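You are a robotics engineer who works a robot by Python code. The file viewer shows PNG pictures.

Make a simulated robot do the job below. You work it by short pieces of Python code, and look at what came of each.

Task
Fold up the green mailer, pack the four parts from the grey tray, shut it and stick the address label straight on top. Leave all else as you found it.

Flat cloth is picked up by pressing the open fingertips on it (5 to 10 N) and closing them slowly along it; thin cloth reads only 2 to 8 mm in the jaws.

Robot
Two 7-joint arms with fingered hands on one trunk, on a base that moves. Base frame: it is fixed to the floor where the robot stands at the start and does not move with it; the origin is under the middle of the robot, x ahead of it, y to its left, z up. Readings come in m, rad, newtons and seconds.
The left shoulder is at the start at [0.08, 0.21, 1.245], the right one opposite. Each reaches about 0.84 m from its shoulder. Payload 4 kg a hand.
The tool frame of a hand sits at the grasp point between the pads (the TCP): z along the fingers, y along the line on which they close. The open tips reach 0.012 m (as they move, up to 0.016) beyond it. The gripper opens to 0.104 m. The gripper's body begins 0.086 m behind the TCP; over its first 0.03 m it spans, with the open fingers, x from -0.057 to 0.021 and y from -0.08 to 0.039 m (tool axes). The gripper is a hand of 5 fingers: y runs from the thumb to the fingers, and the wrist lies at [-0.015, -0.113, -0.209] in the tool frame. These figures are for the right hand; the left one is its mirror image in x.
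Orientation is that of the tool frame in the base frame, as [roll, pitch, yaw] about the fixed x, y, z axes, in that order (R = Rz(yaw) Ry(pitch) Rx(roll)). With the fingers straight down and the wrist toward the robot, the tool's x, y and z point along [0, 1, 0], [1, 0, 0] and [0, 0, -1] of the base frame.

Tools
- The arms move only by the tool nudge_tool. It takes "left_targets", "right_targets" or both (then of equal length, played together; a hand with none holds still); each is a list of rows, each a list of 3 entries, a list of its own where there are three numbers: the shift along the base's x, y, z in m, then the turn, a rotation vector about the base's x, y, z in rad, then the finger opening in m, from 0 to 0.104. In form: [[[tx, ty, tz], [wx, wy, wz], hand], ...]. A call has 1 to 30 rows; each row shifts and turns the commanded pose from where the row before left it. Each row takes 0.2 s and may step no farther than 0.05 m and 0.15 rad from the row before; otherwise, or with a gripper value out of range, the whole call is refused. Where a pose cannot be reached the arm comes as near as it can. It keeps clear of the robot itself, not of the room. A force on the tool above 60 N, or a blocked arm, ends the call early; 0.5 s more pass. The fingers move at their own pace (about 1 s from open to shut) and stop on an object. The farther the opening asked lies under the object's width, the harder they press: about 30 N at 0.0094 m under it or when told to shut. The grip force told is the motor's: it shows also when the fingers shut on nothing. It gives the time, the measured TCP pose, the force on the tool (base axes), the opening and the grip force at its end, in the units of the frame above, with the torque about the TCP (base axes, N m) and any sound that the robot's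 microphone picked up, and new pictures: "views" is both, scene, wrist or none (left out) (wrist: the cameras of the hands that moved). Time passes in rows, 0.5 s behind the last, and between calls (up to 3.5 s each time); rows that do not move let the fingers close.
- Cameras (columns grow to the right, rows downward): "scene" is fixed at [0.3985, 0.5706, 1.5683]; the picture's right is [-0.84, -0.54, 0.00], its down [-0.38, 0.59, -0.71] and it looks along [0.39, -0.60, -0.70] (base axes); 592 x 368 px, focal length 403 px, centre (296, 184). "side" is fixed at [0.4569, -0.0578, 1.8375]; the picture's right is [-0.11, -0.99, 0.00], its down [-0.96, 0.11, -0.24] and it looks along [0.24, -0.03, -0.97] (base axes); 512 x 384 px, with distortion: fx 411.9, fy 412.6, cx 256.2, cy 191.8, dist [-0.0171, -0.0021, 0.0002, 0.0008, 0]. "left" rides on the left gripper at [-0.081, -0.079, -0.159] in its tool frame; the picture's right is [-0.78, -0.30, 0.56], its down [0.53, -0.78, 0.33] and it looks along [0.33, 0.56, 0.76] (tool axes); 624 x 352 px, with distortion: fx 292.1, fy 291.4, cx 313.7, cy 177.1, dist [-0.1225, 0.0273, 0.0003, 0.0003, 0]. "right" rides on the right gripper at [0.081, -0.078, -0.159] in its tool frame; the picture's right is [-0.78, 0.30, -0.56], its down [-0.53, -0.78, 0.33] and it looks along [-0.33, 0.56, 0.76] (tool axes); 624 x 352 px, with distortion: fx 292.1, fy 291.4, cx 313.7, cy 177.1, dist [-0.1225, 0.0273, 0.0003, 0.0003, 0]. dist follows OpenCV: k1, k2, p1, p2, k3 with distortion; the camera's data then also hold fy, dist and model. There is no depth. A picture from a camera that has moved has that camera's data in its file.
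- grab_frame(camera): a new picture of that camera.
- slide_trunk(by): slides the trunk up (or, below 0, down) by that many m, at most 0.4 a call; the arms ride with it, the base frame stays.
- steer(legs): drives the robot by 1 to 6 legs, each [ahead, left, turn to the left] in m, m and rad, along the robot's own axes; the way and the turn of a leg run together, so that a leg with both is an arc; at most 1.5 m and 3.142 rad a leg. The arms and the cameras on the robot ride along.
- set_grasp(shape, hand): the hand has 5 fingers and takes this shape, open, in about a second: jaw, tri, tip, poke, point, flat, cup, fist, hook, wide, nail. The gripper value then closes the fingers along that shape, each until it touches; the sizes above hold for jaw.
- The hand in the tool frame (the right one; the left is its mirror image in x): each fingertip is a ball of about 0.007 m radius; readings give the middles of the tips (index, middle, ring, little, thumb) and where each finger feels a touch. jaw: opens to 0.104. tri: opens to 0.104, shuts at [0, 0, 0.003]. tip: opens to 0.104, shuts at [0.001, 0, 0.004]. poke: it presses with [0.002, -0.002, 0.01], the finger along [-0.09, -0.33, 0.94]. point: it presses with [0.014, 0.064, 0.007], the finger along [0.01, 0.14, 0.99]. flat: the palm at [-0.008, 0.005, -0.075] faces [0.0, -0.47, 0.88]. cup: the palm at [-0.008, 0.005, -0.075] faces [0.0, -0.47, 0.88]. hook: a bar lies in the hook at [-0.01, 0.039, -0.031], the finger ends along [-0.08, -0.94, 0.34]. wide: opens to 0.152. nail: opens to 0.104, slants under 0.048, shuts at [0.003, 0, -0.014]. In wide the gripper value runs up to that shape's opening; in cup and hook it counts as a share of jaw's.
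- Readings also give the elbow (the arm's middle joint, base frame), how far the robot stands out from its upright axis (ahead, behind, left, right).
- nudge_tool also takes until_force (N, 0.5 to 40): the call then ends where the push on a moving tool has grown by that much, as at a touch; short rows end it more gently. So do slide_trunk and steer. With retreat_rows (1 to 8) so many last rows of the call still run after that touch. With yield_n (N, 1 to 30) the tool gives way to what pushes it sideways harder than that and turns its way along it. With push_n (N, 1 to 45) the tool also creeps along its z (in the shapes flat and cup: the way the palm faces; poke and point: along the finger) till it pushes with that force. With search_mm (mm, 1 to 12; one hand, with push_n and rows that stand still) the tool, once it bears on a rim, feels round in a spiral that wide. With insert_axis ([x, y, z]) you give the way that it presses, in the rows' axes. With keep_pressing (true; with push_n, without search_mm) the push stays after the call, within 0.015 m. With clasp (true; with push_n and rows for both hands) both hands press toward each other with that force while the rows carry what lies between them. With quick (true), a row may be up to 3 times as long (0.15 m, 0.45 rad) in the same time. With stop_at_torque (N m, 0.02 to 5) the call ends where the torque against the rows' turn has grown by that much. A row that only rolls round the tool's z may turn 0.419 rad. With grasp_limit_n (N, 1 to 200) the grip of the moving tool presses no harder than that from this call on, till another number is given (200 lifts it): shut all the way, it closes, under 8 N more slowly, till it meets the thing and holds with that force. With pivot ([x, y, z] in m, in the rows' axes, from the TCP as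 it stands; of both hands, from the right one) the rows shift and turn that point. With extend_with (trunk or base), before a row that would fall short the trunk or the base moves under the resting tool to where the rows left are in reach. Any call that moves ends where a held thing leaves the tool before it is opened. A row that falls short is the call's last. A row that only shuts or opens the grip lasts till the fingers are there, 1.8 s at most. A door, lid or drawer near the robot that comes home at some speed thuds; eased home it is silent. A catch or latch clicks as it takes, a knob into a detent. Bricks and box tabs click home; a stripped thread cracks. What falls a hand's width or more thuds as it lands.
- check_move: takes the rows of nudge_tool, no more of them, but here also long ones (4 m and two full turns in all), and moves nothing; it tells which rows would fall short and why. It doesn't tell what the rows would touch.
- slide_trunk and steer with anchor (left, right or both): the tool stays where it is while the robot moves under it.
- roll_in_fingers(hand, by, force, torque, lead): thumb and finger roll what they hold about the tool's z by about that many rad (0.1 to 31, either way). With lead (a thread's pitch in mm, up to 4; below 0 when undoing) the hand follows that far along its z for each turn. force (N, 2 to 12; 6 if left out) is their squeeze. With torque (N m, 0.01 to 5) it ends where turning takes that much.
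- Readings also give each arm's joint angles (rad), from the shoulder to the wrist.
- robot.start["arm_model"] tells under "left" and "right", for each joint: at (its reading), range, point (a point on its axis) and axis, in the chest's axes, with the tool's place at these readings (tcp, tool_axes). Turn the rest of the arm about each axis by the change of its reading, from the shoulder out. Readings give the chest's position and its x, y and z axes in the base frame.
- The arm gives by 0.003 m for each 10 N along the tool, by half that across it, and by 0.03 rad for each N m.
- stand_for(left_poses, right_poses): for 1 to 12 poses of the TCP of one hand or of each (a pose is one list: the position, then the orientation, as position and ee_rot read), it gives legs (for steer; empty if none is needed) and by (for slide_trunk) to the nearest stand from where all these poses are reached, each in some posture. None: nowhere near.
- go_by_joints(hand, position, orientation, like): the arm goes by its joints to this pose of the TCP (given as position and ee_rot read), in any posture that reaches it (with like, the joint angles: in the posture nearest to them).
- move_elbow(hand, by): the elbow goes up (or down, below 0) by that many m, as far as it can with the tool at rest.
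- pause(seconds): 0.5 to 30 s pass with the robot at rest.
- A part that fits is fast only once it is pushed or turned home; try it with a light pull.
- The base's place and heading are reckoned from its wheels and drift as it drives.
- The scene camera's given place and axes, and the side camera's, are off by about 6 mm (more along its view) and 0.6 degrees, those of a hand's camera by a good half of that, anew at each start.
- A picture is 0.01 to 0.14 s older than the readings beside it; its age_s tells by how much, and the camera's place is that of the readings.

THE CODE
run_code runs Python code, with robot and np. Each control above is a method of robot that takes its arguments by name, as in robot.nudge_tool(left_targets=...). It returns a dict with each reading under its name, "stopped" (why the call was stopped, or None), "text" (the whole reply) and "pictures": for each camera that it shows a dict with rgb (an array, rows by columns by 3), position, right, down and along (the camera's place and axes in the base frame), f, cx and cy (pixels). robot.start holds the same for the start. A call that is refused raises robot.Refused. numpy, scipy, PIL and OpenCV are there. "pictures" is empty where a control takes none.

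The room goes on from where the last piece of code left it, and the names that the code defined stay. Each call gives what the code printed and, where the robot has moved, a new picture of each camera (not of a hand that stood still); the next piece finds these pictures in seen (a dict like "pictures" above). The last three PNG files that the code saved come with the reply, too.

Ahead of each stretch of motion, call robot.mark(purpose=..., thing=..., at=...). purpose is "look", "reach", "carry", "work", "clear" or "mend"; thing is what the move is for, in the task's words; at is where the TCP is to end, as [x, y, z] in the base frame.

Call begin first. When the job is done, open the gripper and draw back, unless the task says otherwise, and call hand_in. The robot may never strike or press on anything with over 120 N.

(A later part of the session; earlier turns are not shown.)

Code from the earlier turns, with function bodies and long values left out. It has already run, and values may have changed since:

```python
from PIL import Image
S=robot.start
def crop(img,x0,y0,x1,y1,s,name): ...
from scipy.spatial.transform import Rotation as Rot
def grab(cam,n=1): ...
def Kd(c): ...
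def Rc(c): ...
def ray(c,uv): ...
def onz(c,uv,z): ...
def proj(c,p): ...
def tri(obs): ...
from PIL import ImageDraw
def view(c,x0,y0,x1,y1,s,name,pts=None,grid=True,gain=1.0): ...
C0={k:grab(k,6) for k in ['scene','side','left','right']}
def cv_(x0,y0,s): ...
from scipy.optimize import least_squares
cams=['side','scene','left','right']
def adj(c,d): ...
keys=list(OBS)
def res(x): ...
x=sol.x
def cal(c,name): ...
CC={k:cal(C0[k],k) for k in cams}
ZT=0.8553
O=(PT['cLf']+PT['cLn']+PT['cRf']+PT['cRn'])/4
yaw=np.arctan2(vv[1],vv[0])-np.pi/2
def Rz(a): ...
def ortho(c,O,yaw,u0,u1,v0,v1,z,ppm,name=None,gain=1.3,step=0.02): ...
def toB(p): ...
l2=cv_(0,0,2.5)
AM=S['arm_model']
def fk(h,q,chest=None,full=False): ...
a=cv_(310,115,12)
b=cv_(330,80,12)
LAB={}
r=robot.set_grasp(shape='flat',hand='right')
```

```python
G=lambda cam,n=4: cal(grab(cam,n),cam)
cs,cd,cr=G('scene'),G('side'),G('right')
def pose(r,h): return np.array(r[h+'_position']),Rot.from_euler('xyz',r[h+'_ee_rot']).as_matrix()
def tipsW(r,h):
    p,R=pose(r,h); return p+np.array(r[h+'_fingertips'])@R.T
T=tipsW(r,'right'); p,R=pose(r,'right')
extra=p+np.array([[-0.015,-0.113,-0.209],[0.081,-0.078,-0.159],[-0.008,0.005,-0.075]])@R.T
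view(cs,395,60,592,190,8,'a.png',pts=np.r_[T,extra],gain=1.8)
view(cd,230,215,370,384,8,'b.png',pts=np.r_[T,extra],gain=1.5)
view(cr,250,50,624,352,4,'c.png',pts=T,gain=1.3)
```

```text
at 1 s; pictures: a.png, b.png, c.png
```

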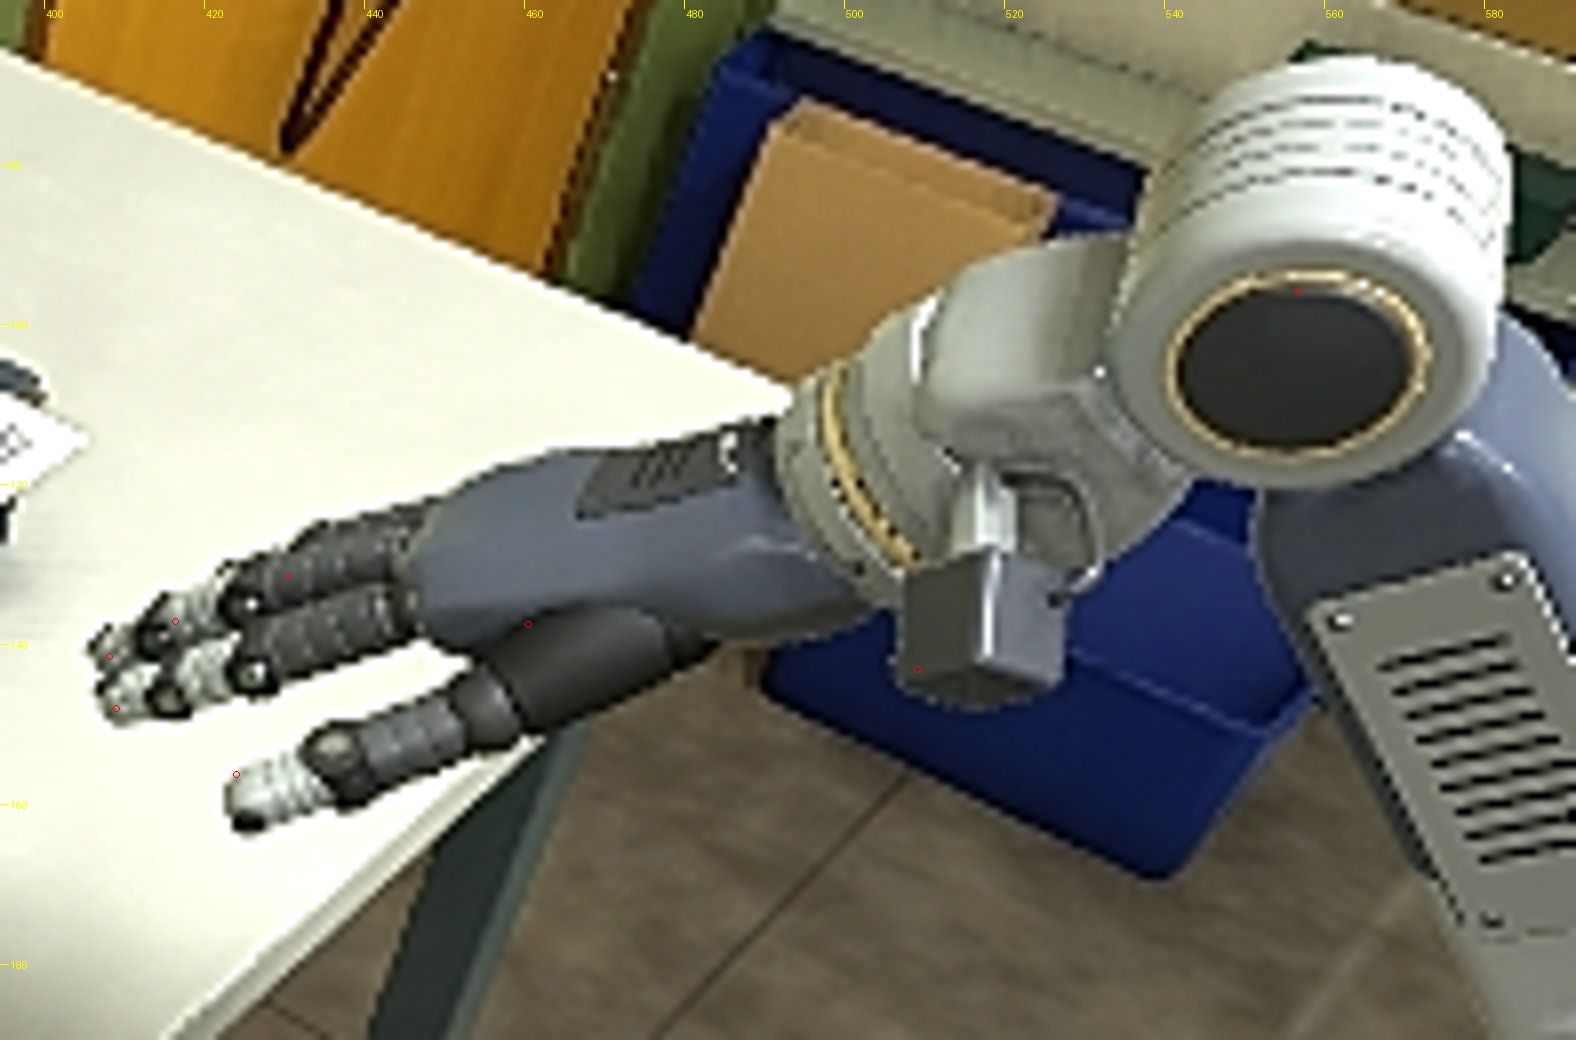

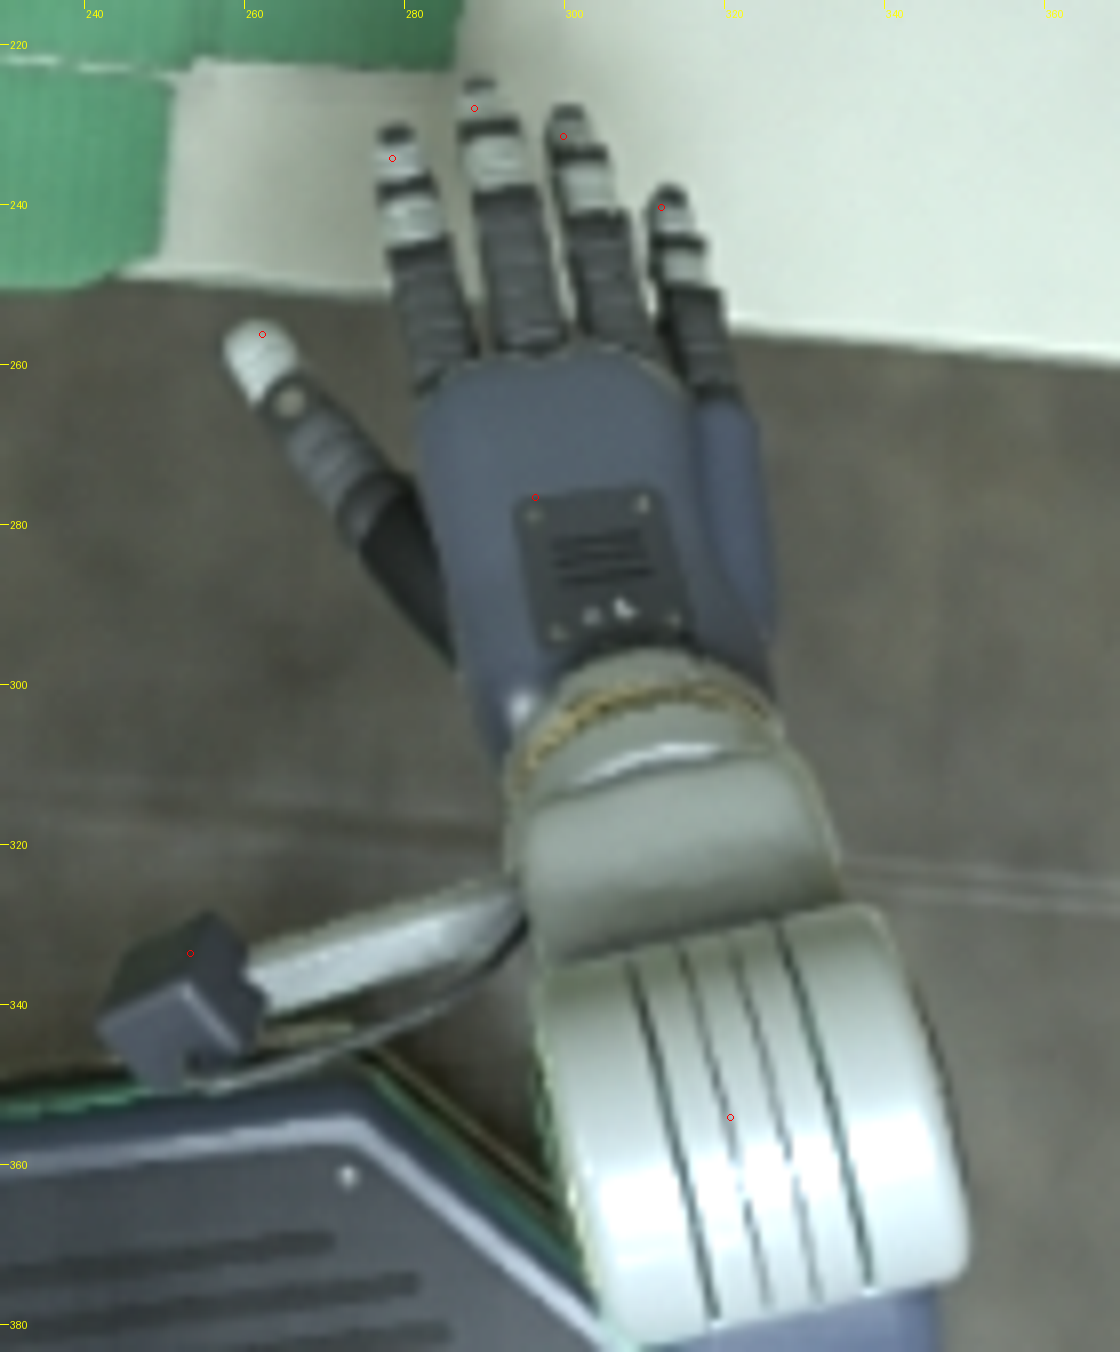

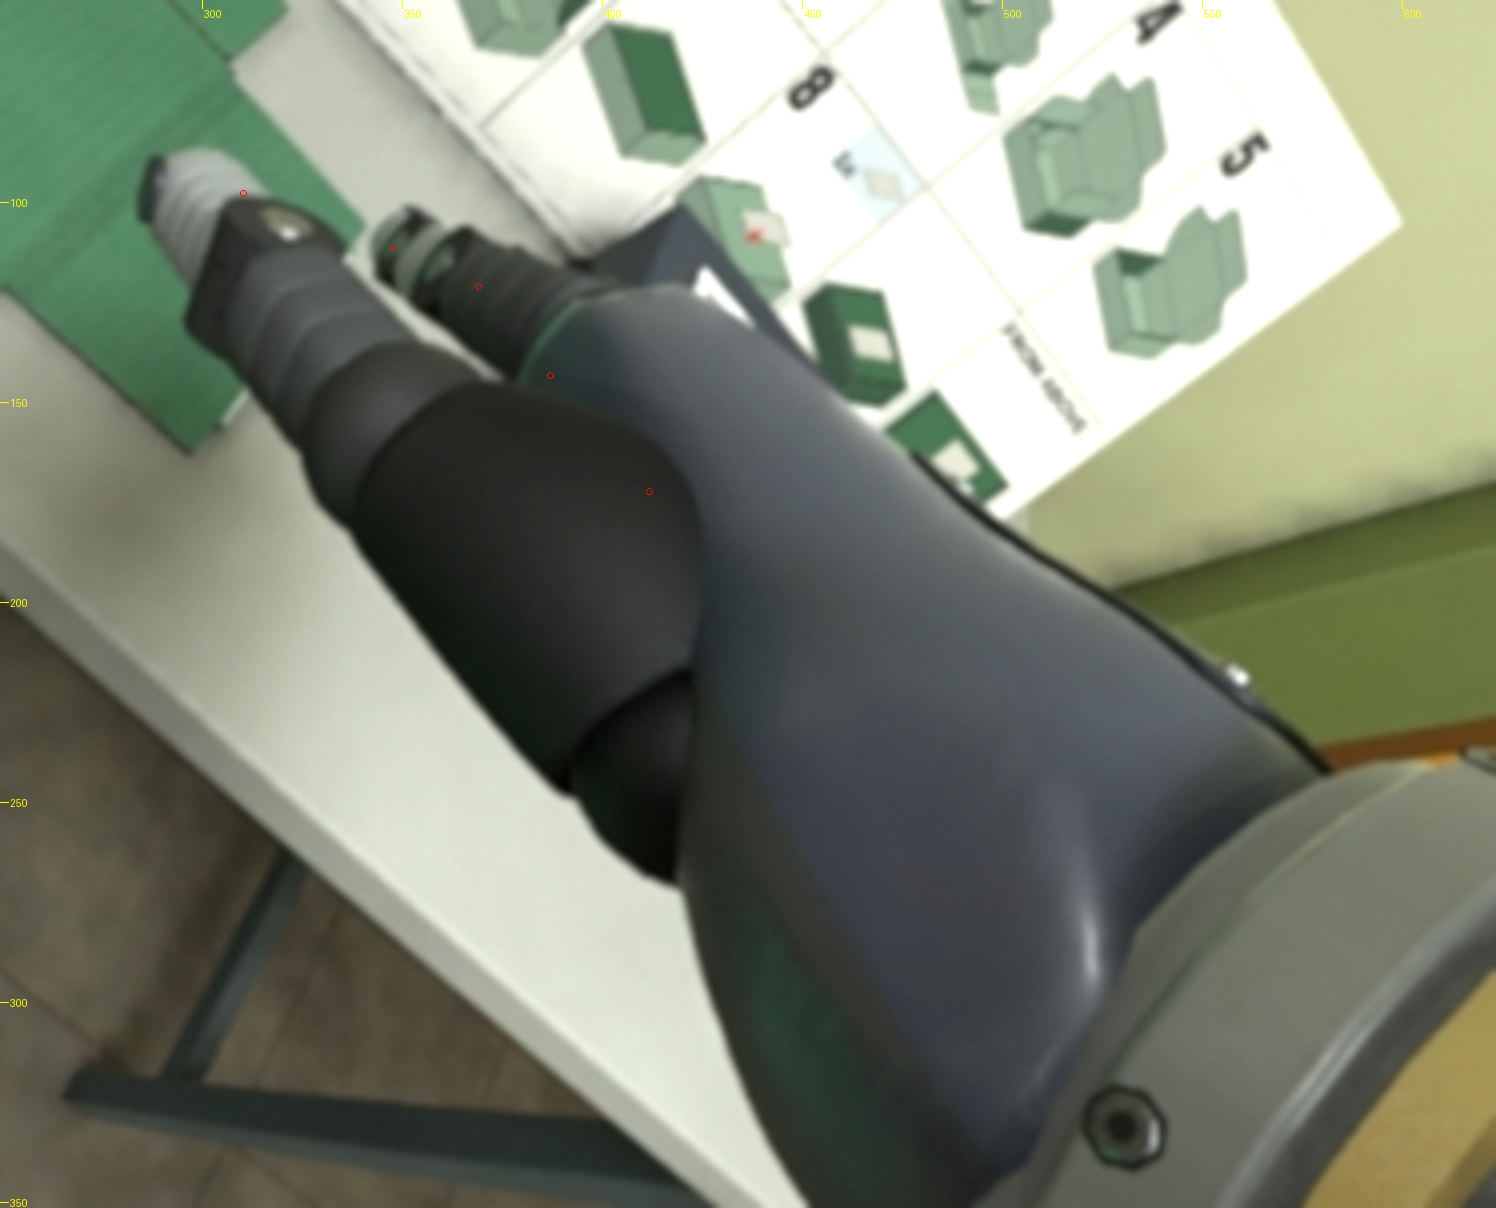

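```python
R0=np.array([[0,1,0],[1,0,0],[0,0,-1.]]).T
def Rx(a): return Rot.from_rotvec([a,0,0]).as_matrix()
def Ry(a): return Rot.from_rotvec([0,a,0]).as_matrix()
rad=np.radians
def ori(yw=0,pitch=0,roll=0):
    # yaw to the left, pitch = fingers swing forward/up, roll about the forward axis (deg), in the box frame
    return Rz(rad(yw))@Ry(-rad(pitch))@Rx(rad(roll))@R0
def mir(h,p):
    p=np.array(p,float).copy()
    if h=='left': p[...,0]*=-1
    return p
FL=dict(index=[0.0113,0.0937,-0.0206],middle=[-0.0112,0.1044,-0.0183],ring=[-0.0324,0.0944,-0.0206],little=[-0.0529,0.0726,-0.0321],thumb=[0.055,0.049,-0.044])
def ik(h,p,R,q0,it=60):
    q=np.array(q0,float); lo,hi=np.array(AM[h]['range']).T
    for i in range(it):
        t,Rt,pts,ax=fk(h,q,full=True)
        e=np.r_[p-t,0.3*Rot.from_matrix(R@Rt.T).as_rotvec()]
        if np.linalg.norm(e)<3e-4: break
        J=np.r_[np.cross(ax,t-pts).T,0.3*ax.T]
        dq=J.T@np.linalg.solve(J@J.T+1e-4*np.eye(6),e)
        sat=((q<=lo+1e-6)&(dq<0))|((q>=hi-1e-6)&(dq>0))
        if sat.any():
            J[:,sat]=0; dq=J.T@np.linalg.solve(J@J.T+1e-4*np.eye(6),e)
        q=np.clip(q+dq*min(1,0.3/np.abs(dq).max()),lo,hi)
    return q,np.linalg.norm(e),pts
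def at(h,pt,loc,R): return np.array(pt)-R@mir(h,loc)
tests=[('L hold','left',[0.0,0.03,0.01],ori(0),[0,0,0]),
('L hold y','left',[0.0,0.03,0.01],ori(-30),[0,0,0]),
('L first','left',[0.105,0.0,0.01],ori(0),[0,0,0]),
('R front0','right',[-0.135,-0.03,-0.02],ori(45),FL['middle']),
('R front0 70','right',[-0.135,-0.03,-0.02],ori(70),FL['middle']),
('R front1','right',[-0.06,-0.03,0.06],ori(45),FL['middle']),
('R back0','right',[0.13,-0.105,0.012],ori(95),FL['index']),
('R back0 110','right',[0.13,-0.105,0.012],ori(110),FL['index']),
('R back1','right',[0.09,-0.105,0.055],ori(115),FL['index']),
('R side0','right',[-0.06,-0.18,-0.02],ori(25),FL['middle']),
('R inner0','right',[0,-0.135,0.13],ori(90),[0,0.059,0]),
('R inner1','right',[0,-0.12,0.035],ori(90),[0,0,0]),
]
for D,H in [(0.42,1.245),(0.46,1.245),(0.50,1.245),(0.46,1.32),(0.52,1.32)]:
    print('D',D,'H',H)
    for n,h,pt,R,loc in tests:
        p=at(h,pt,loc,R)+[D,0,ZT-H]
        q,e,pts=ik(h,p,R,S[h+'_joint angles'])
        print('  %-12s e %.3f'%(n,e),np.round(q,2),'elbow',np.round(pts[3]+[-D,0,H-ZT],2),'wrist',np.round(pts[5]+[-D,0,H-ZT],2))
```

```text
D 0.42 H 1.245
  L hold       e 0.000 [ 0.06  0.13 -0.75  1.85 -0.31 -1.44  0.66] elbow [-0.32  0.22  0.09] wrist [-0.11  0.04  0.22]
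  L hold y     e 0.000 [ 0.19  0.09 -0.64  1.87  0.1  -1.3  -0.05] elbow [-0.33  0.22  0.09] wrist [-0.09  0.1   0.22]
  L first      e 0.000 [-0.08  0.49 -0.64  1.45 -0.13 -1.36  0.73] elbow [-0.21  0.21  0.12] wrist [-0.01  0.01  0.22]
  R front0     e 0.000 [-0.53 -0.85  0.04  2.23  0.27 -0.78 -0.41] elbow [-0.55 -0.33  0.21] wrist [-0.29 -0.19  0.17]
  R front0 70  e 0.000 [-0.33 -0.54  0.31  2.12  0.75 -1.35 -1.21] elbow [-0.5  -0.26  0.14] wrist [-0.21 -0.24  0.17]
  R front1     e 0.000 [-0.37 -0.42  0.14  2.36  0.37 -1.37 -0.5 ] elbow [-0.47 -0.26  0.12] wrist [-0.21 -0.19  0.25]
  R back0      e 0.000 [ 0.17  0.91  0.06  0.62  0.57 -1.72 -1.83] elbow [-0.12 -0.25  0.19] wrist [ 0.17 -0.31  0.2 ]
  R back0 110  e 0.004 [ 0.14  1.23 -0.02  0.03  0.58 -1.6  -2.14] elbow [-0.07 -0.25  0.27] wrist [ 0.22 -0.29  0.2 ]
  R back1      e 0.000 [ 0.14  1.04 -0.05  0.54  0.61 -1.9  -2.03] elbow [-0.1  -0.25  0.22] wrist [ 0.2  -0.28  0.24]
  R side0      e 0.000 [-0.27 -0.76  0.41  2.17  0.65 -0.91 -0.65] elbow [-0.56 -0.26  0.18] wrist [-0.26 -0.28  0.17]
  R inner0     e 0.000 [ 0.73  0.69 -0.64  1.67  1.21 -2.01 -1.1 ] elbow [-0.22 -0.34  0.15] wrist [ 0.01 -0.31  0.34]
  R inner1     e 0.000 [-0.05  0.38  0.14  1.61  0.65 -1.97 -1.39] elbow [-0.25 -0.2   0.1 ] wrist [ 0.01 -0.23  0.24]
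D 0.46 H 1.245
  L hold       e 0.000 [ 0.04  0.26 -0.7   1.73 -0.23 -1.42  0.66] elbow [-0.32  0.23  0.1 ] wrist [-0.11  0.04  0.22]
  L hold y     e 0.000 [ 0.17  0.23 -0.62  1.74  0.17 -1.29 -0.04] elbow [-0.33  0.23  0.09] wrist [-0.09  0.1   0.22]
  L first      e 0.000 [-0.11  0.6  -0.59  1.29 -0.08 -1.3   0.7 ] elbow [-0.23  0.2   0.13] wrist [-0.01  0.01  0.22]
  R front0     e 0.000 [-0.48 -0.68  0.11  2.19  0.36 -0.93 -0.5 ] elbow [-0.56 -0.3   0.17] wrist [-0.29 -0.19  0.17]
  R front0 70  e 0.000 [-0.28 -0.36  0.31  2.03  0.71 -1.46 -1.22] elbow [-0.5  -0.24  0.12] wrist [-0.21 -0.24  0.17]
  R front1     e 0.000 [-0.33 -0.24  0.16  2.25  0.39 -1.47 -0.54] elbow [-0.47 -0.24  0.1 ] wrist [-0.21 -0.19  0.25]
  R back0      e 0.000 [ 0.17  1.18  0.05  0.13  0.57 -1.52 -1.94] elbow [-0.12 -0.26  0.26] wrist [ 0.17 -0.31  0.2 ]
  R back0 110  e 0.033 [ 0.13  1.25  0.    0.03  0.56 -1.55 -2.13] elbow [-0.11 -0.25  0.28] wrist [ 0.18 -0.29  0.21]
  R back1      e 0.005 [ 0.12  1.31 -0.06  0.03  0.6  -1.69 -2.16] elbow [-0.1  -0.25  0.29] wrist [ 0.19 -0.28  0.25]
  R side0      e 0.000 [-0.22 -0.56  0.41  2.11  0.59 -1.06 -0.66] elbow [-0.55 -0.24  0.14] wrist [-0.26 -0.28  0.17]
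  R inner0     e 0.000 [ 0.58  0.76 -0.51  1.5   1.13 -2.   -1.17] elbow [-0.23 -0.32  0.16] wrist [ 0.01 -0.31  0.34]
  R inner1     e 0.000 [-0.02  0.5   0.12  1.44  0.63 -1.92 -1.42] elbow [-0.26 -0.21  0.12] wrist [ 0.01 -0.23  0.24]
D 0.5 H 1.245
  L hold       e 0.000 [ 0.01  0.37 -0.65  1.6  -0.16 -1.38  0.65] elbow [-0.33  0.22  0.11] wrist [-0.11  0.04  0.22]
  L hold y     e 0.000 [ 0.14  0.36 -0.59  1.6   0.23 -1.25 -0.03] elbow [-0.33  0.23  0.1 ] wrist [-0.09  0.1   0.22]
  L first      e 0.000 [-0.14  0.71 -0.56  1.11 -0.03 -1.22  0.68] elbow [-0.24  0.2   0.15] wrist [-0.01  0.01  0.22]
  R front0     e 0.000 [-0.43 -0.51  0.15  2.12  0.41 -1.05 -0.57] elbow [-0.57 -0.28  0.14] wrist [-0.29 -0.19  0.17]
  R front0 70  e 0.000 [-0.23 -0.19  0.3   1.93  0.67 -1.54 -1.23] elbow [-0.5  -0.22  0.1 ] wrist [-0.21 -0.24  0.17]
  R front1     e 0.000 [-0.29 -0.08  0.17  2.14  0.39 -1.53 -0.57] elbow [-0.46 -0.22  0.09] wrist [-0.21 -0.19  0.25]
  R back0      e 0.027 [ 0.16  1.25  0.07  0.03  0.56 -1.43 -1.95] elbow [-0.15 -0.25  0.28] wrist [ 0.14 -0.3   0.21]
  R back0 110  e 0.063 [ 0.12  1.27  0.02  0.03  0.54 -1.49 -2.13] elbow [-0.14 -0.24  0.28] wrist [ 0.15 -0.28  0.22]
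  R back1      e 0.036 [ 0.11  1.32 -0.03  0.03  0.57 -1.64 -2.15] elbow [-0.14 -0.24  0.3 ] wrist [ 0.16 -0.28  0.25]
  R side0      e 0.000 [-0.18 -0.37  0.4   2.03  0.53 -1.16 -0.68] elbow [-0.55 -0.23  0.12] wrist [-0.26 -0.28  0.17]
  R inner0     e 0.000 [ 0.44  0.83 -0.36  1.31  1.02 -2.   -1.26] elbow [-0.24 -0.3   0.17] wrist [ 0.01 -0.31  0.34]
  R inner1     e 0.000 [-0.    0.62  0.09  1.26  0.62 -1.87 -1.45] elbow [-0.26 -0.21  0.13] wrist [ 0.01 -0.23  0.24]
D 0.46 H 1.32
  L hold       e 0.000 [ 0.09  0.17 -0.74  1.55 -0.29 -1.17  0.71] elbow [-0.35  0.23  0.17] wrist [-0.11  0.04  0.22]
  L hold y     e 0.000 [ 0.2   0.14 -0.64  1.57  0.15 -1.04 -0.1 ] elbow [-0.36  0.23  0.17] wrist [-0.09  0.1   0.22]
  L first      e 0.000 [-0.11  0.54 -0.63  1.11 -0.12 -1.08  0.78] elbow [-0.24  0.21  0.2 ] wrist [-0.01  0.01  0.22]
  R front0     e 0.000 [-0.57 -0.65  0.12  1.92  0.4  -0.69 -0.52] elbow [-0.55 -0.31  0.24] wrist [-0.29 -0.19  0.17]
  R front0 70  e 0.000 [-0.38 -0.38  0.34  1.79  0.76 -1.22 -1.34] elbow [-0.51 -0.25  0.19] wrist [-0.21 -0.24  0.17]
  R front1     e 0.000 [-0.38 -0.36  0.17  2.06  0.42 -1.16 -0.61] elbow [-0.5  -0.25  0.19] wrist [-0.21 -0.19  0.25]
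  R back0      e 0.020 [ 0.17  1.11  0.08  0.03  0.55 -1.34 -2.04] elbow [-0.13 -0.25  0.31] wrist [ 0.15 -0.3   0.21]
  R back0 110  e 0.054 [ 0.13  1.14  0.03  0.03  0.54 -1.41 -2.2 ] elbow [-0.12 -0.24  0.32] wrist [ 0.16 -0.28  0.22]
  R back1      e 0.023 [ 0.12  1.19 -0.02  0.03  0.56 -1.55 -2.22] elbow [-0.11 -0.24  0.34] wrist [ 0.17 -0.28  0.25]
  R side0      e 0.000 [-0.35 -0.57  0.41  1.86  0.63 -0.79 -0.7 ] elbow [-0.55 -0.26  0.22] wrist [-0.26 -0.28  0.17]
  R inner0     e 0.000 [ 0.33  0.56 -0.13  1.42  0.79 -2.01 -1.45] elbow [-0.25 -0.26  0.2 ] wrist [ 0.01 -0.31  0.34]
  R inner1     e 0.000 [-0.04  0.42  0.14  1.29  0.6  -1.74 -1.56] elbow [-0.28 -0.2   0.18] wrist [ 0.01 -0.23  0.24]
D 0.52 H 1.32
  L hold       e 0.000 [ 0.02  0.36 -0.66  1.36 -0.18 -1.13  0.71] elbow [-0.35  0.22  0.18] wrist [-0.11  0.04  0.22]
  L hold y     e 0.000 [ 0.14  0.35 -0.61  1.35  0.25 -1.   -0.08] elbow [-0.36  0.23  0.18] wrist [-0.09  0.1   0.22]
  L first      e 0.000 [-0.18  0.73 -0.57  0.81 -0.05 -0.95  0.74] elbow [-0.26  0.19  0.23] wrist [-0.01  0.01  0.22]
  R front0     e 0.000 [-0.48 -0.44  0.19  1.83  0.47 -0.86 -0.67] elbow [-0.57 -0.27  0.2 ] wrist [-0.29 -0.19  0.17]
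  R front0 70  e 0.000 [-0.27 -0.15  0.32  1.65  0.68 -1.34 -1.37] elbow [-0.51 -0.22  0.17] wrist [-0.21 -0.24  0.17]
  R front1     e 0.000 [-0.31 -0.13  0.19  1.9   0.42 -1.26 -0.68] elbow [-0.5  -0.22  0.17] wrist [-0.21 -0.19  0.25]
  R back0      e 0.063 [ 0.15  1.14  0.1   0.03  0.54 -1.27 -2.02] elbow [-0.18 -0.25  0.32] wrist [ 0.1  -0.29  0.23]
  R back0 110  e 0.098 [ 0.11  1.17  0.05  0.03  0.52 -1.34 -2.19] elbow [-0.18 -0.24  0.33] wrist [ 0.11 -0.27  0.24]
  R back1      e 0.067 [ 0.11  1.22  0.    0.03  0.54 -1.48 -2.21] elbow [-0.17 -0.24  0.34] wrist [ 0.12 -0.27  0.27]
  R side0      e 0.000 [-0.25 -0.32  0.41  1.75  0.56 -0.94 -0.76] elbow [-0.55 -0.23  0.19] wrist [-0.26 -0.28  0.17]
  R inner0     e 0.000 [ 0.15  0.74  0.11  1.14  0.61 -1.96 -1.58] elbow [-0.26 -0.24  0.23] wrist [ 0.01 -0.31  0.34]
  R inner1     e 0.000 [ 0.    0.62  0.09  0.99  0.59 -1.66 -1.61] elbow [-0.28 -0.21  0.21] wrist [ 0.01 -0.23  0.24]
at 1 s; pictures: none, as the robot has not moved
```

```python
LAST=r
def row_to(p0,R0_,p1,R1,g): return [list(map(float,p1-p0)),list(map(float,Rot.from_matrix(R1@R0_.T).as_rotvec())),float(g)]
for D,H in [(0.42,1.29),(0.46,1.29),(0.50,1.29)]:
    print('D',D)
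    for n,h,pt,R,loc in tests:
        if n not in('R front0','R front0 70','R front1','R side0','R back0','R inner0'): continue
        p=at(h,pt,loc,R)+[D,0,ZT-H+1.245]
        p0,Ra=pose(LAST,h)
        c=robot.check_move(**{h+'_targets':[row_to(p0,Ra,p,R,0.104)]})
        print('  ',n,c['text'][:400].replace('\n',' | '))
print(c.keys())
```

```text
D 0.42
   R front0 every row is in reach | right fingertips at the last pose, as now bent (base frame): [[0.26, -0.023, 0.794], [0.284, -0.03, 0.791], [0.291, -0.052, 0.794], [0.291, -0.083, 0.805], [0.204, -0.027, 0.818]]
   R front0 70 every row is in reach | right fingertips at the last pose, as now bent (base frame): [[0.259, -0.033, 0.794], [0.283, -0.03, 0.791], [0.3, -0.047, 0.794], [0.312, -0.075, 0.805], [0.209, -0.061, 0.818]]
   R front1 every row is in reach | right fingertips at the last pose, as now bent (base frame): [[0.335, -0.023, 0.874], [0.359, -0.03, 0.871], [0.366, -0.052, 0.874], [0.366, -0.083, 0.885], [0.279, -0.027, 0.898]]
   R back0 every row is in reach | right fingertips at the last pose, as now bent (base frame): [[0.549, -0.106, 0.824], [0.57, -0.093, 0.821], [0.591, -0.101, 0.824], [0.614, -0.121, 0.835], [0.515, -0.152, 0.848]]
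   R side0 every row is in reach | right fingertips at the last pose, as now bent (base frame): [[0.339, -0.165, 0.794], [0.359, -0.181, 0.791], [0.359, -0.204, 0.794], [0.347, -0.232, 0.805], [0.285, -0.15, 0.818]]
   R inner0 every row is in reach | right fingertips at the last pose, as now bent (base frame): [[0.407, -0.101, 0.962], [0.429, -0.09, 0.959], [0.45, -0.1, 0.962], [0.471, -0.122, 0.973], [0.37, -0.144, 0.986]]
D 0.46
   R front0 every row is in reach | right fingertips at the last pose, as now bent (base frame): [[0.3, -0.023, 0.794], [0.324, -0.03, 0.791], [0.331, -0.052, 0.794], [0.331, -0.083, 0.805], [0.244, -0.027, 0.818]]
   R front0 70 every row is in reach | right fingertips at the last pose, as now bent (base frame): [[0.299, -0.033, 0.794], [0.323, -0.03, 0.791], [0.34, -0.047, 0.794], [0.352, -0.075, 0.805], [0.249, -0.061, 0.818]]
   R front1 every row is in reach | right fingertips at the last pose, as now bent (base frame): [[0.375, -0.023, 0.874], [0.399, -0.03, 0.871], [0.406, -0.052, 0.874], [0.406, -0.083, 0.885], [0.319, -0.027, 0.898]]
   R back0 right hand would fall short: row 1 (row 1: joint 4 at its end (1 is at the shoulder); short by 0.006 m and 0.035 rad; the last pose is in reach with the trunk moved by -0.05 m; with extend_with the robot looks for a place from which the rows are in reach) | right fingertips at the last pose, as now bent (base frame): [[0.589, -0.106, 0.824], [0.61, -0.093, 0.821], [0.631, -0.101, 0.824], [0.654, -0.
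   R side0 every row is in reach | right fingertips at the last pose, as now bent (base frame): [[0.379, -0.165, 0.794], [0.399, -0.181, 0.791], [0.399, -0.204, 0.794], [0.387, -0.232, 0.805], [0.325, -0.15, 0.818]]
   R inner0 every row is in reach | right fingertips at the last pose, as now bent (base frame): [[0.447, -0.101, 0.962], [0.469, -0.09, 0.959], [0.49, -0.1, 0.962], [0.511, -0.122, 0.973], [0.41, -0.144, 0.986]]
D 0.5
   R front0 every row is in reach | right fingertips at the last pose, as now bent (base frame): [[0.34, -0.023, 0.794], [0.364, -0.03, 0.791], [0.371, -0.052, 0.794], [0.371, -0.083, 0.805], [0.284, -0.027, 0.818]]
   R front0 70 every row is in reach | right fingertips at the last pose, as now bent (base frame): [[0.339, -0.033, 0.794], [0.363, -0.03, 0.791], [0.38, -0.047, 0.794], [0.392, -0.075, 0.805], [0.289, -0.061, 0.818]]
   R front1 every row is in reach | right fingertips at the last pose, as now bent (base frame): [[0.415, -0.023, 0.874], [0.439, -0.03, 0.871], [0.446, -0.052, 0.874], [0.446, -0.083, 0.885], [0.359, -0.027, 0.898]]
   R back0 right hand would fall short: row 1 (row 1: joint 4 at its end (1 is at the shoulder); short by 0.03 m and 0.175 rad; the last pose is in reach with the trunk moved by -0.25 m; with extend_with the robot looks for a place from which the rows are in reach) | right fingertips at the last pose, as now bent (base frame): [[0.629, -0.106, 0.824], [0.65, -0.093, 0.821], [0.671, -0.101, 0.824], [0.694, -0.1
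   R side0 every row is in reach | right fingertips at the last pose, as now bent (base frame): [[0.419, -0.165, 0.794], [0.439, -0.181, 0.791], [0.439, -0.204, 0.794], [0.427, -0.232, 0.805], [0.365, -0.15, 0.818]]
   R inner0 every row is in reach | right fingertips at the last pose, as now bent (base frame): [[0.487, -0.101, 0.962], [0.509, -0.09, 0.959], [0.53, -0.1, 0.962], [0.551, -0.122, 0.973], [0.45, -0.144, 0.986]]
dict_keys(['stopped', 'text', 'every row is in reach', 'right fingertips at the last pose, as now bent (base frame)', 'pictures'])
at 1 s; pictures: scene, side
```

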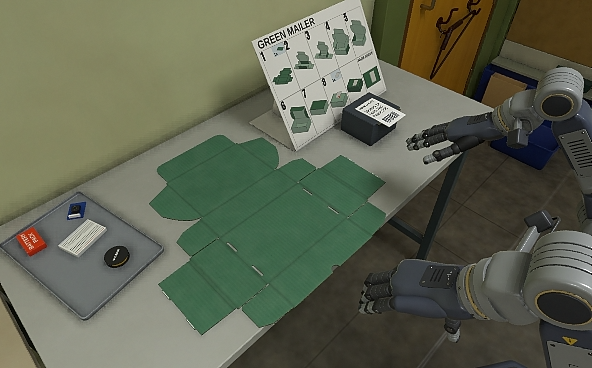

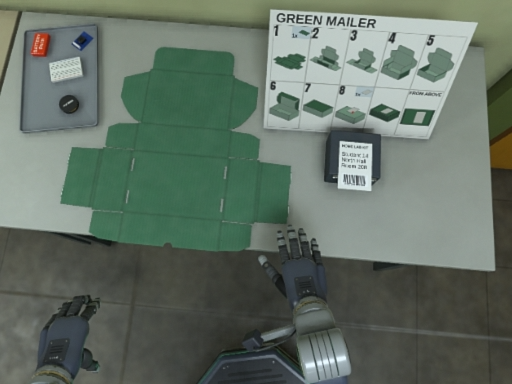

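```python
uh=Rz(yaw)[:,0]; vh=Rz(yaw)[:,1]
def leg_to(xy,th,cur):
    d=Rz(-cur[2])[:2,:2]@(np.array(xy)-np.array(cur[:2])); dt=th-cur[2]
    al=Rz(-dt/2)[:2,:2]@d/(np.sinc(dt/2/np.pi))
    return [float(al[0]),float(al[1]),float(dt)]
tgt=O-0.525*uh
leg=leg_to(tgt[:2],yaw,LAST['robot x, y, heading']); print(tgt,leg)
robot.mark(purpose='reach',thing='green mailer',at=list(map(float,tgt*[1,1,0]+Rz(yaw)@np.array([0.41,0.255,1.03]))))
LAST=robot.steer(legs=[leg]); print(LAST['text'])
```

```text
[0.2187 0.2175 0.8553] [0.192925756659018, 0.24084096407704414, -0.20011267639931307]
clock: 3.6
left_position: [0.6793, 0.3932, 1.0286]
left_ee_rot: [-3.14, 0.002, 1.367]
left_contact_force: [0.9, -0.8, 0.4]
left_torque: [0.0, -0.01, 0.05]
left_finger_gap: 0.1035
left_finger_force: 0.0
left_shape: jaw
left_fingertips: [[-0.0062, 0.0584, 0.0022], [0.0105, 0.0592, 0.0041], [0.0278, 0.0605, -0.0004], [0.0425, 0.0575, -0.0189], [-0.0003, -0.0588, 0.002]]
left_joint angles: [0.506, 0.44, -0.269, 2.244, 0.276, -2.014, -0.021]
left_elbow: [0.4494, 0.4549, 0.9638]
right_position: [0.656, 0.0096, 0.9896]
right_ee_rot: [-3.141, -0.001, 1.368]
right_contact_force: [0.0, -0.1, -0.5]
right_torque: [0.0, -0.02, 0.01]
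right_finger_gap: 0.0
right_finger_force: 0.0
right_shape: flat
right_fingertips: [[0.0111, 0.0933, -0.021], [-0.0099, 0.1061, -0.0185], [-0.0319, 0.0966, -0.024], [-0.0552, 0.0759, -0.0365], [0.0406, 0.0563, -0.0469]]
right_joint angles: [-0.354, 0.396, 0.124, 2.026, -0.187, -1.778, 0.126]
right_elbow: [0.3568, 0.0236, 0.9619]
trunk travel left (down, up): [-0.62, 0.22]
robot x, y, heading: [0.226, 0.2285, -0.205]
stands out: [0.583, 0.27, 0.327, 0.292]
chest position: [0.227, 0.2284, 1.2433]
chest axes: [[0.9792, -0.2028, -0.0021], [0.2028, 0.9792, -0.0005], [0.0021, 0.0, 1.0]]
at 4 s; pictures: scene, right, left, side
```

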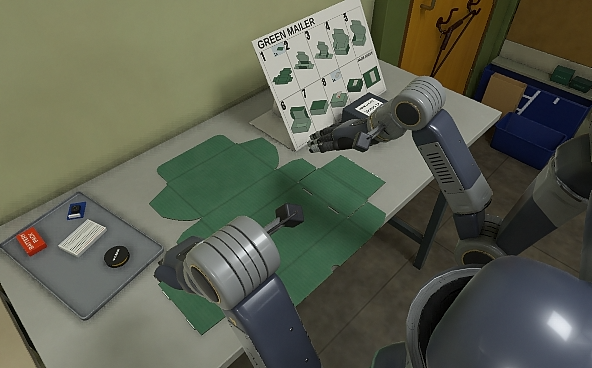

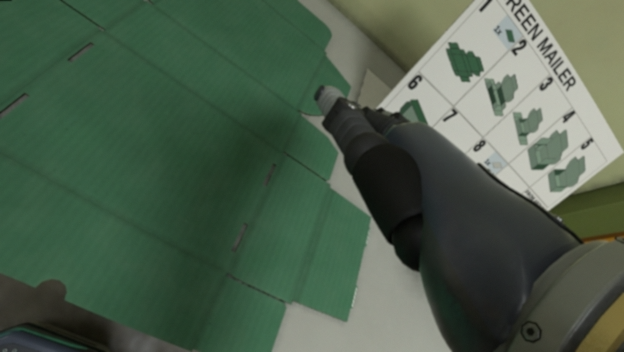

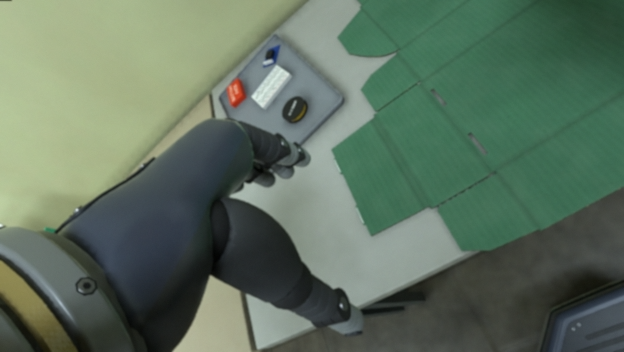

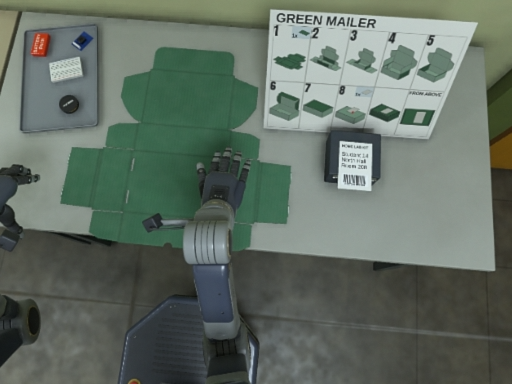

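```python
# wire model of the mailer; box frame: u ahead, v left, z=0 on the board's top face
def panels(A):
    g=lambda k:rad(A.get(k,0.))
    def T(R,p):
        M=np.eye(4);M[:3,:3]=R;M[:3,3]=p;return M
    def H(p,ax,a):  # hinge through p (flat coordinates)
        R=Rot.from_rotvec(np.array(ax,float)*a).as_matrix(); p=np.array([p[0],p[1],-.0015]); return T(R,p-R@p)
    out={}
    def add(n,M,poly):
        P_=np.c_[np.array(poly)/1000.,np.zeros(len(poly))]; out[n]=P_@M[:3,:3].T+M[:3,3]
    add('base',np.eye(4),[(-79,-123),(79,-123),(79,123),(-79,123)])
    F=H((-.079,0),(0,1,0),g('F')); B=H((.079,0),(0,-1,0),g('B')); L=B@H((.154,0),(0,-1,0),g('L'))
    add('F',F,[(-79,-120),(-154,-120),(-154,120),(-79,120)]); add('B',B,[(79,-120),(154,-120),(154,120),(79,120)])
    add('L',L,[(154,-111),(308,-111),(308,111),(154,111)])
    add('T',L@H((.308,0),(0,-1,0),g('T')),[(308,-107),(360,-106),(372,-101),(377,-90),(377,90),(372,101),(360,106),(308,107)])
    for s,n in((1,'l'),(-1,'r')):
        ear=[(83,120),(83,191),(86,195),(136,195),(148,172),(152,120)]
        add('eF'+n,F@H((0,s*.12),(s,0,0),g('eF'+n)),[(-a,s*b) for a,b in ear])
        add('eB'+n,B@H((0,s*.12),(s,0,0),g('eB'+n)),[(a,s*b) for a,b in ear])
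        add('D'+n,L@H((0,s*.111),(s,0,0),g('D'+n)),[(a,s*b) for a,b in[(157,111),(159,125),(168,139),(190,159),(220,178),(279,178),(301,111)]])
        So=H((0,s*.123),(s,0,0),g('S'+n)); Sp=So@H((0,s*.198),(s,0,0),g('I'+n)/2); Si=Sp@H((0,s*.206),(s,0,0),g('I'+n)/2)
        add('S'+n,So,[(-79,s*123),(79,s*123),(79,s*198),(-79,s*198)])
        add('P'+n,Sp,[(-76,s*198),(76,s*198),(76,s*206),(-76,s*206)])
        add('I'+n,Si,[(-76,s*206),(76,s*206),(73,s*278),(-73,s*278)])
        for u in(-42,42): add('slot%s%d'%(n,u),np.eye(4),[(u-16,s*114.5),(u+16,s*114.5),(u+16,s*119.5),(u-16,s*119.5)])
    return out
BX=dict(o=O.copy(),yaw=yaw)      # box pose in the true (fixed camera) frame
OD=dict(d=np.zeros(3),a=0.)      # arm frame = true frame turned by a about O and shifted by d
def t2a(p): return (np.asarray(p)-O)@Rz(OD['a']).T+O+OD['d']
def a2t(p): return (np.asarray(p)-O-OD['d'])@Rz(OD['a'])+O
def b2t(p): return np.asarray(p)@Rz(BX['yaw']).T+BX['o']
def t2b(p): return (np.asarray(p)-BX['o'])@Rz(BX['yaw'])
def b2a(p): return t2a(b2t(p))
def a2b(p): return t2b(a2t(p))
def Rba(): return Rz(BX['yaw']+OD['a'])
def G(cam,n=3):
    c=cal(grab(cam,n),cam)
    if cam in('left','right'):
        c['position']=a2t(c['position']); c['right'],c['down'],c['along']=Rc(c)@Rz(OD['a'])
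    return c
def overlay(c,A,name,box=None,s=2.5,gain=1.3,pts=None,only=None,pre=None):
    h,w=c['rgb'].shape[:2]; x0,y0,x1,y1=box or(0,0,w,h)
    view(c,x0,y0,x1,y1,s,name,gain=gain,pts=pts); im=Image.open(name); d=ImageDraw.Draw(im)
    if A is not None:
      for n,P_ in panels(A).items():
        if only and n not in only: continue
        if pre is not None: P_=pre(P_)
        W=b2t(P_)
        for i in range(len(W)):
            seg=np.linspace(W[i],W[(i+1)%len(W)],9); q=(seg-c['position'])@Rc(c).T
            ok=(q[:,2]>0.02)&(np.hypot(q[:,0],q[:,1])<1.6*q[:,2])
            uv=(proj(c,seg)-[x0,y0]+.5)*s
            for j in range(8):
                if ok[j] and ok[j+1]: d.line([tuple(uv[j]),tuple(uv[j+1])],fill=(255,60,255))
    im.save(name)
cl,cr=G('left'),G('right')
overlay(cl,{},'a.png'); overlay(cr,{},'b.png')
```

```text
at 4 s; pictures: a.png, b.png
```

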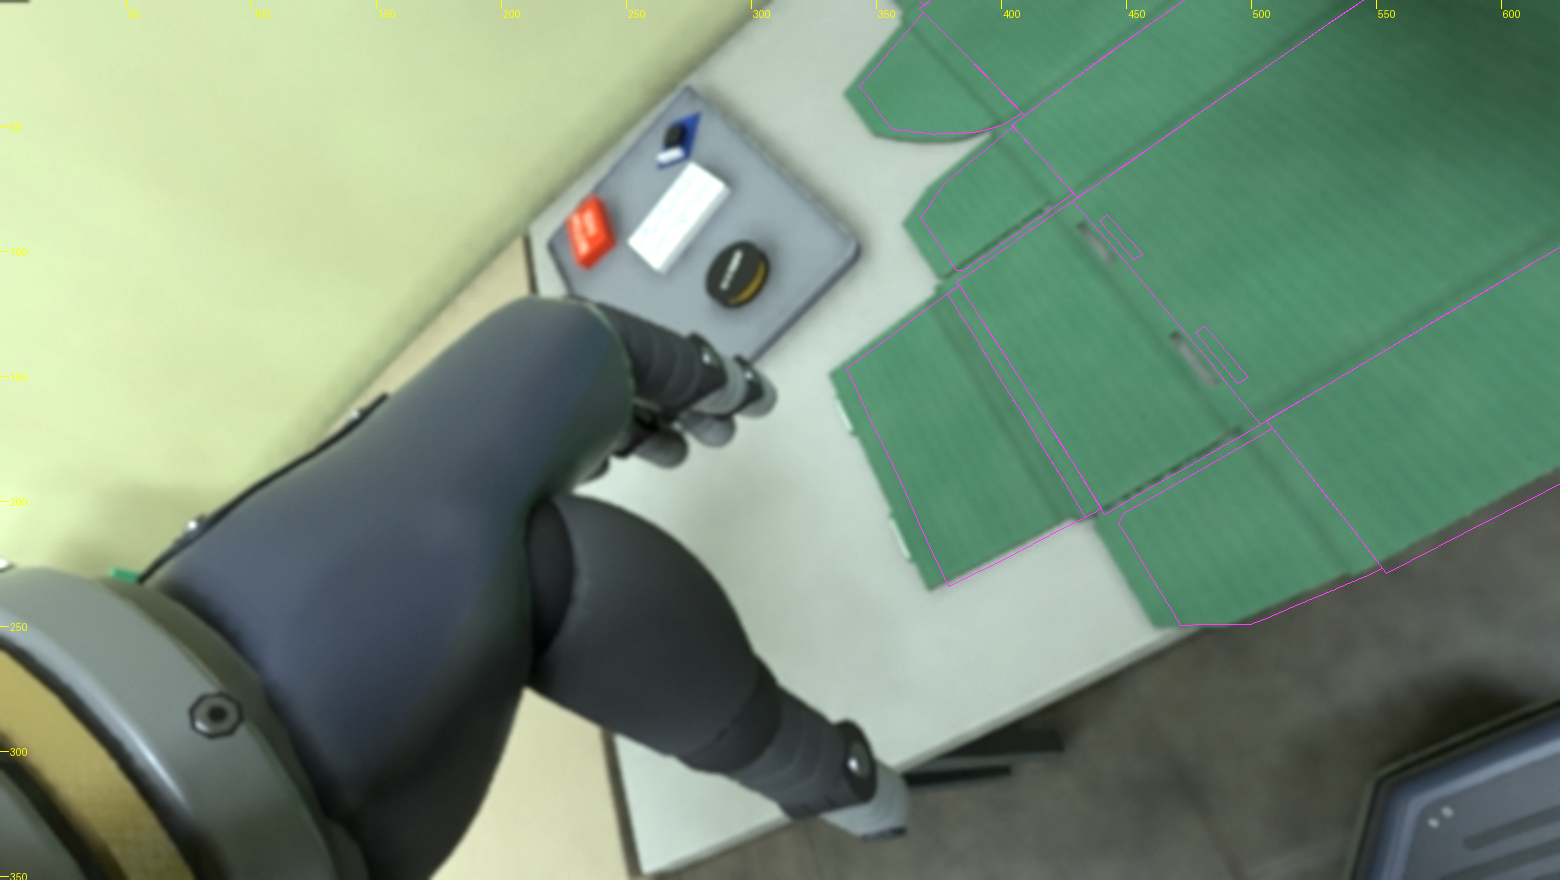

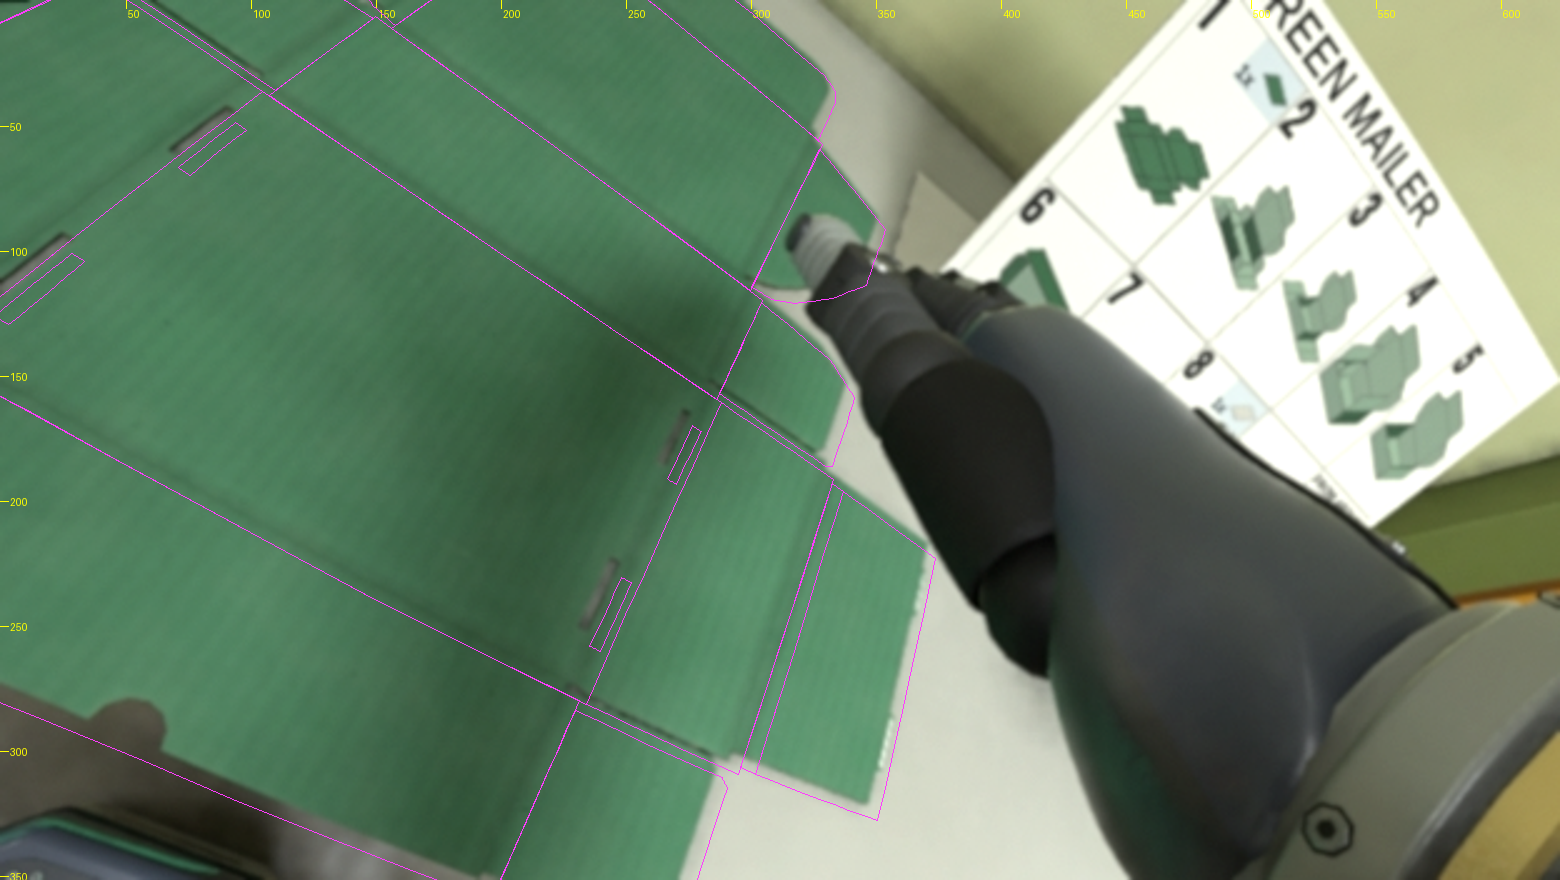

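```python
raw1={'left':grab('left',1),'right':grab('right',1)}
OBS1={'left':dict(sLf=(1095,243),sLn=(1195,359),cLf=(1047,207),cLn=(1237,431),iLf=(829,374),iLn=(930,590),dLf=(844,93)),
'right':dict(sLf=(205,130),sRf=(676,438),sRn=(599,595),cRf=(712,383),cRn=(572,688),iRf=(926,543),iRn=(866,805),cLf=(260,77),eRf=(847,385))}
def res2(x):
    r=list(res(x[:-3])); dx,dy,da=x[-3:]
    for name in('left','right'):
        d=x[6*cams.index(name):][:6]; c=raw1[name]; T=Rc(c).T@Rc(C0[name]); c=adj(c,np.r_[T@d[:3],T@d[3:]])
        for k,uv in OBS1[name].items():
            i=keys.index(k); p=np.array([x[25+2*i],x[26+2*i],x[24]])
            p=Rz(da)@(p-O)+O+[dx,dy,0]
            r+=list((proj(c,p)[0]-l2(*uv))/0.6)
    return np.r_[r,da/0.02]
sol=least_squares(res2,np.r_[x,0,0,0]);x2=sol.x
print('z',x2[24],'rms',np.sqrt(np.mean(sol.fun**2)),np.sqrt(np.diag(np.linalg.inv(sol.jac.T@sol.jac)))[24:27],x2[-3:])
print(np.round(sol.fun[-33:],1))
DC={c:x2[6*i:6*i+6] for i,c in enumerate(cams)};print(DC)
PT={k:np.array([x2[25+2*i],x2[26+2*i],x2[24]]) for i,k in enumerate(keys)}
On=(PT['cLf']+PT['cLn']+PT['cRf']+PT['cRn'])/4
vv=(PT['iLf']+PT['iLn']-PT['iRf']-PT['iRn']); yawn=np.arctan2(vv[1],vv[0])-np.pi/2
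print(On,np.degrees(yawn))
for k in keys: print(k,(PT[k]-On)@Rz(yawn))
```

```text
z 0.8537394865085415 rms 0.7612725490082468 [0.0031 0.0033 0.0022] [0.0058 0.0074 0.0009]
[ 2.1 -0.5  0.9 -0.4  2.9 -2.  -0.8  0.9  0.7 -0.9 -1.  -0.3  1.7  0.2 -0.3  0.2 -1.4 -0.1 -0.1 -0.8 -0.6 -0.2  0.2  0.3  0.3  0.2  0.4 -0.3 -1.3 -2.3 -1.
 -1.6  0. ]
{'side': array([-0.0063,  0.0001,  0.0012,  0.0037,  0.0019, -0.0023]), 'scene': array([-0.0005,  0.002 , -0.001 ,  0.0106,  0.0055,  0.008 ]), 'left': array([-0.0003, -0.0006, -0.0013,  0.0039, -0.0011,  0.0062]), 'right': array([ 0.0022,  0.    ,  0.0012,  0.0021,  0.0016, -0.0083])}
[0.7346 0.1125 0.8537] -11.807302990689372
sLf [0.0425 0.1176 0.    ]
sLn [-0.0419  0.1168  0.    ]
sRf [ 0.0416 -0.1175  0.    ]
sRn [-0.0423 -0.1172  0.    ]
cLf [0.0815 0.1232 0.    ]
cLn [-0.0811  0.123   0.    ]
cRf [ 0.0811 -0.1224  0.    ]
cRn [-0.0815 -0.1238  0.    ]
iLf [0.0734 0.2795 0.    ]
iLn [-0.0741  0.2783  0.    ]
iRf [ 0.073  -0.2782  0.    ]
iRn [-0.0738 -0.2786  0.    ]
eRn [-0.1367 -0.1953  0.    ]
eRf [ 0.1361 -0.1951  0.    ]
dRf [ 0.2795 -0.1776  0.    ]
dLf [0.2794 0.1798 0.    ]
lLf [0.3088 0.1123 0.    ]
lRf [ 0.3097 -0.1099  0.    ]
lLn [0.1564 0.1158 0.    ]
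lRn [ 0.156  -0.1164  0.    ]
at 4 s; pictures: none, as the robot has not moved
```

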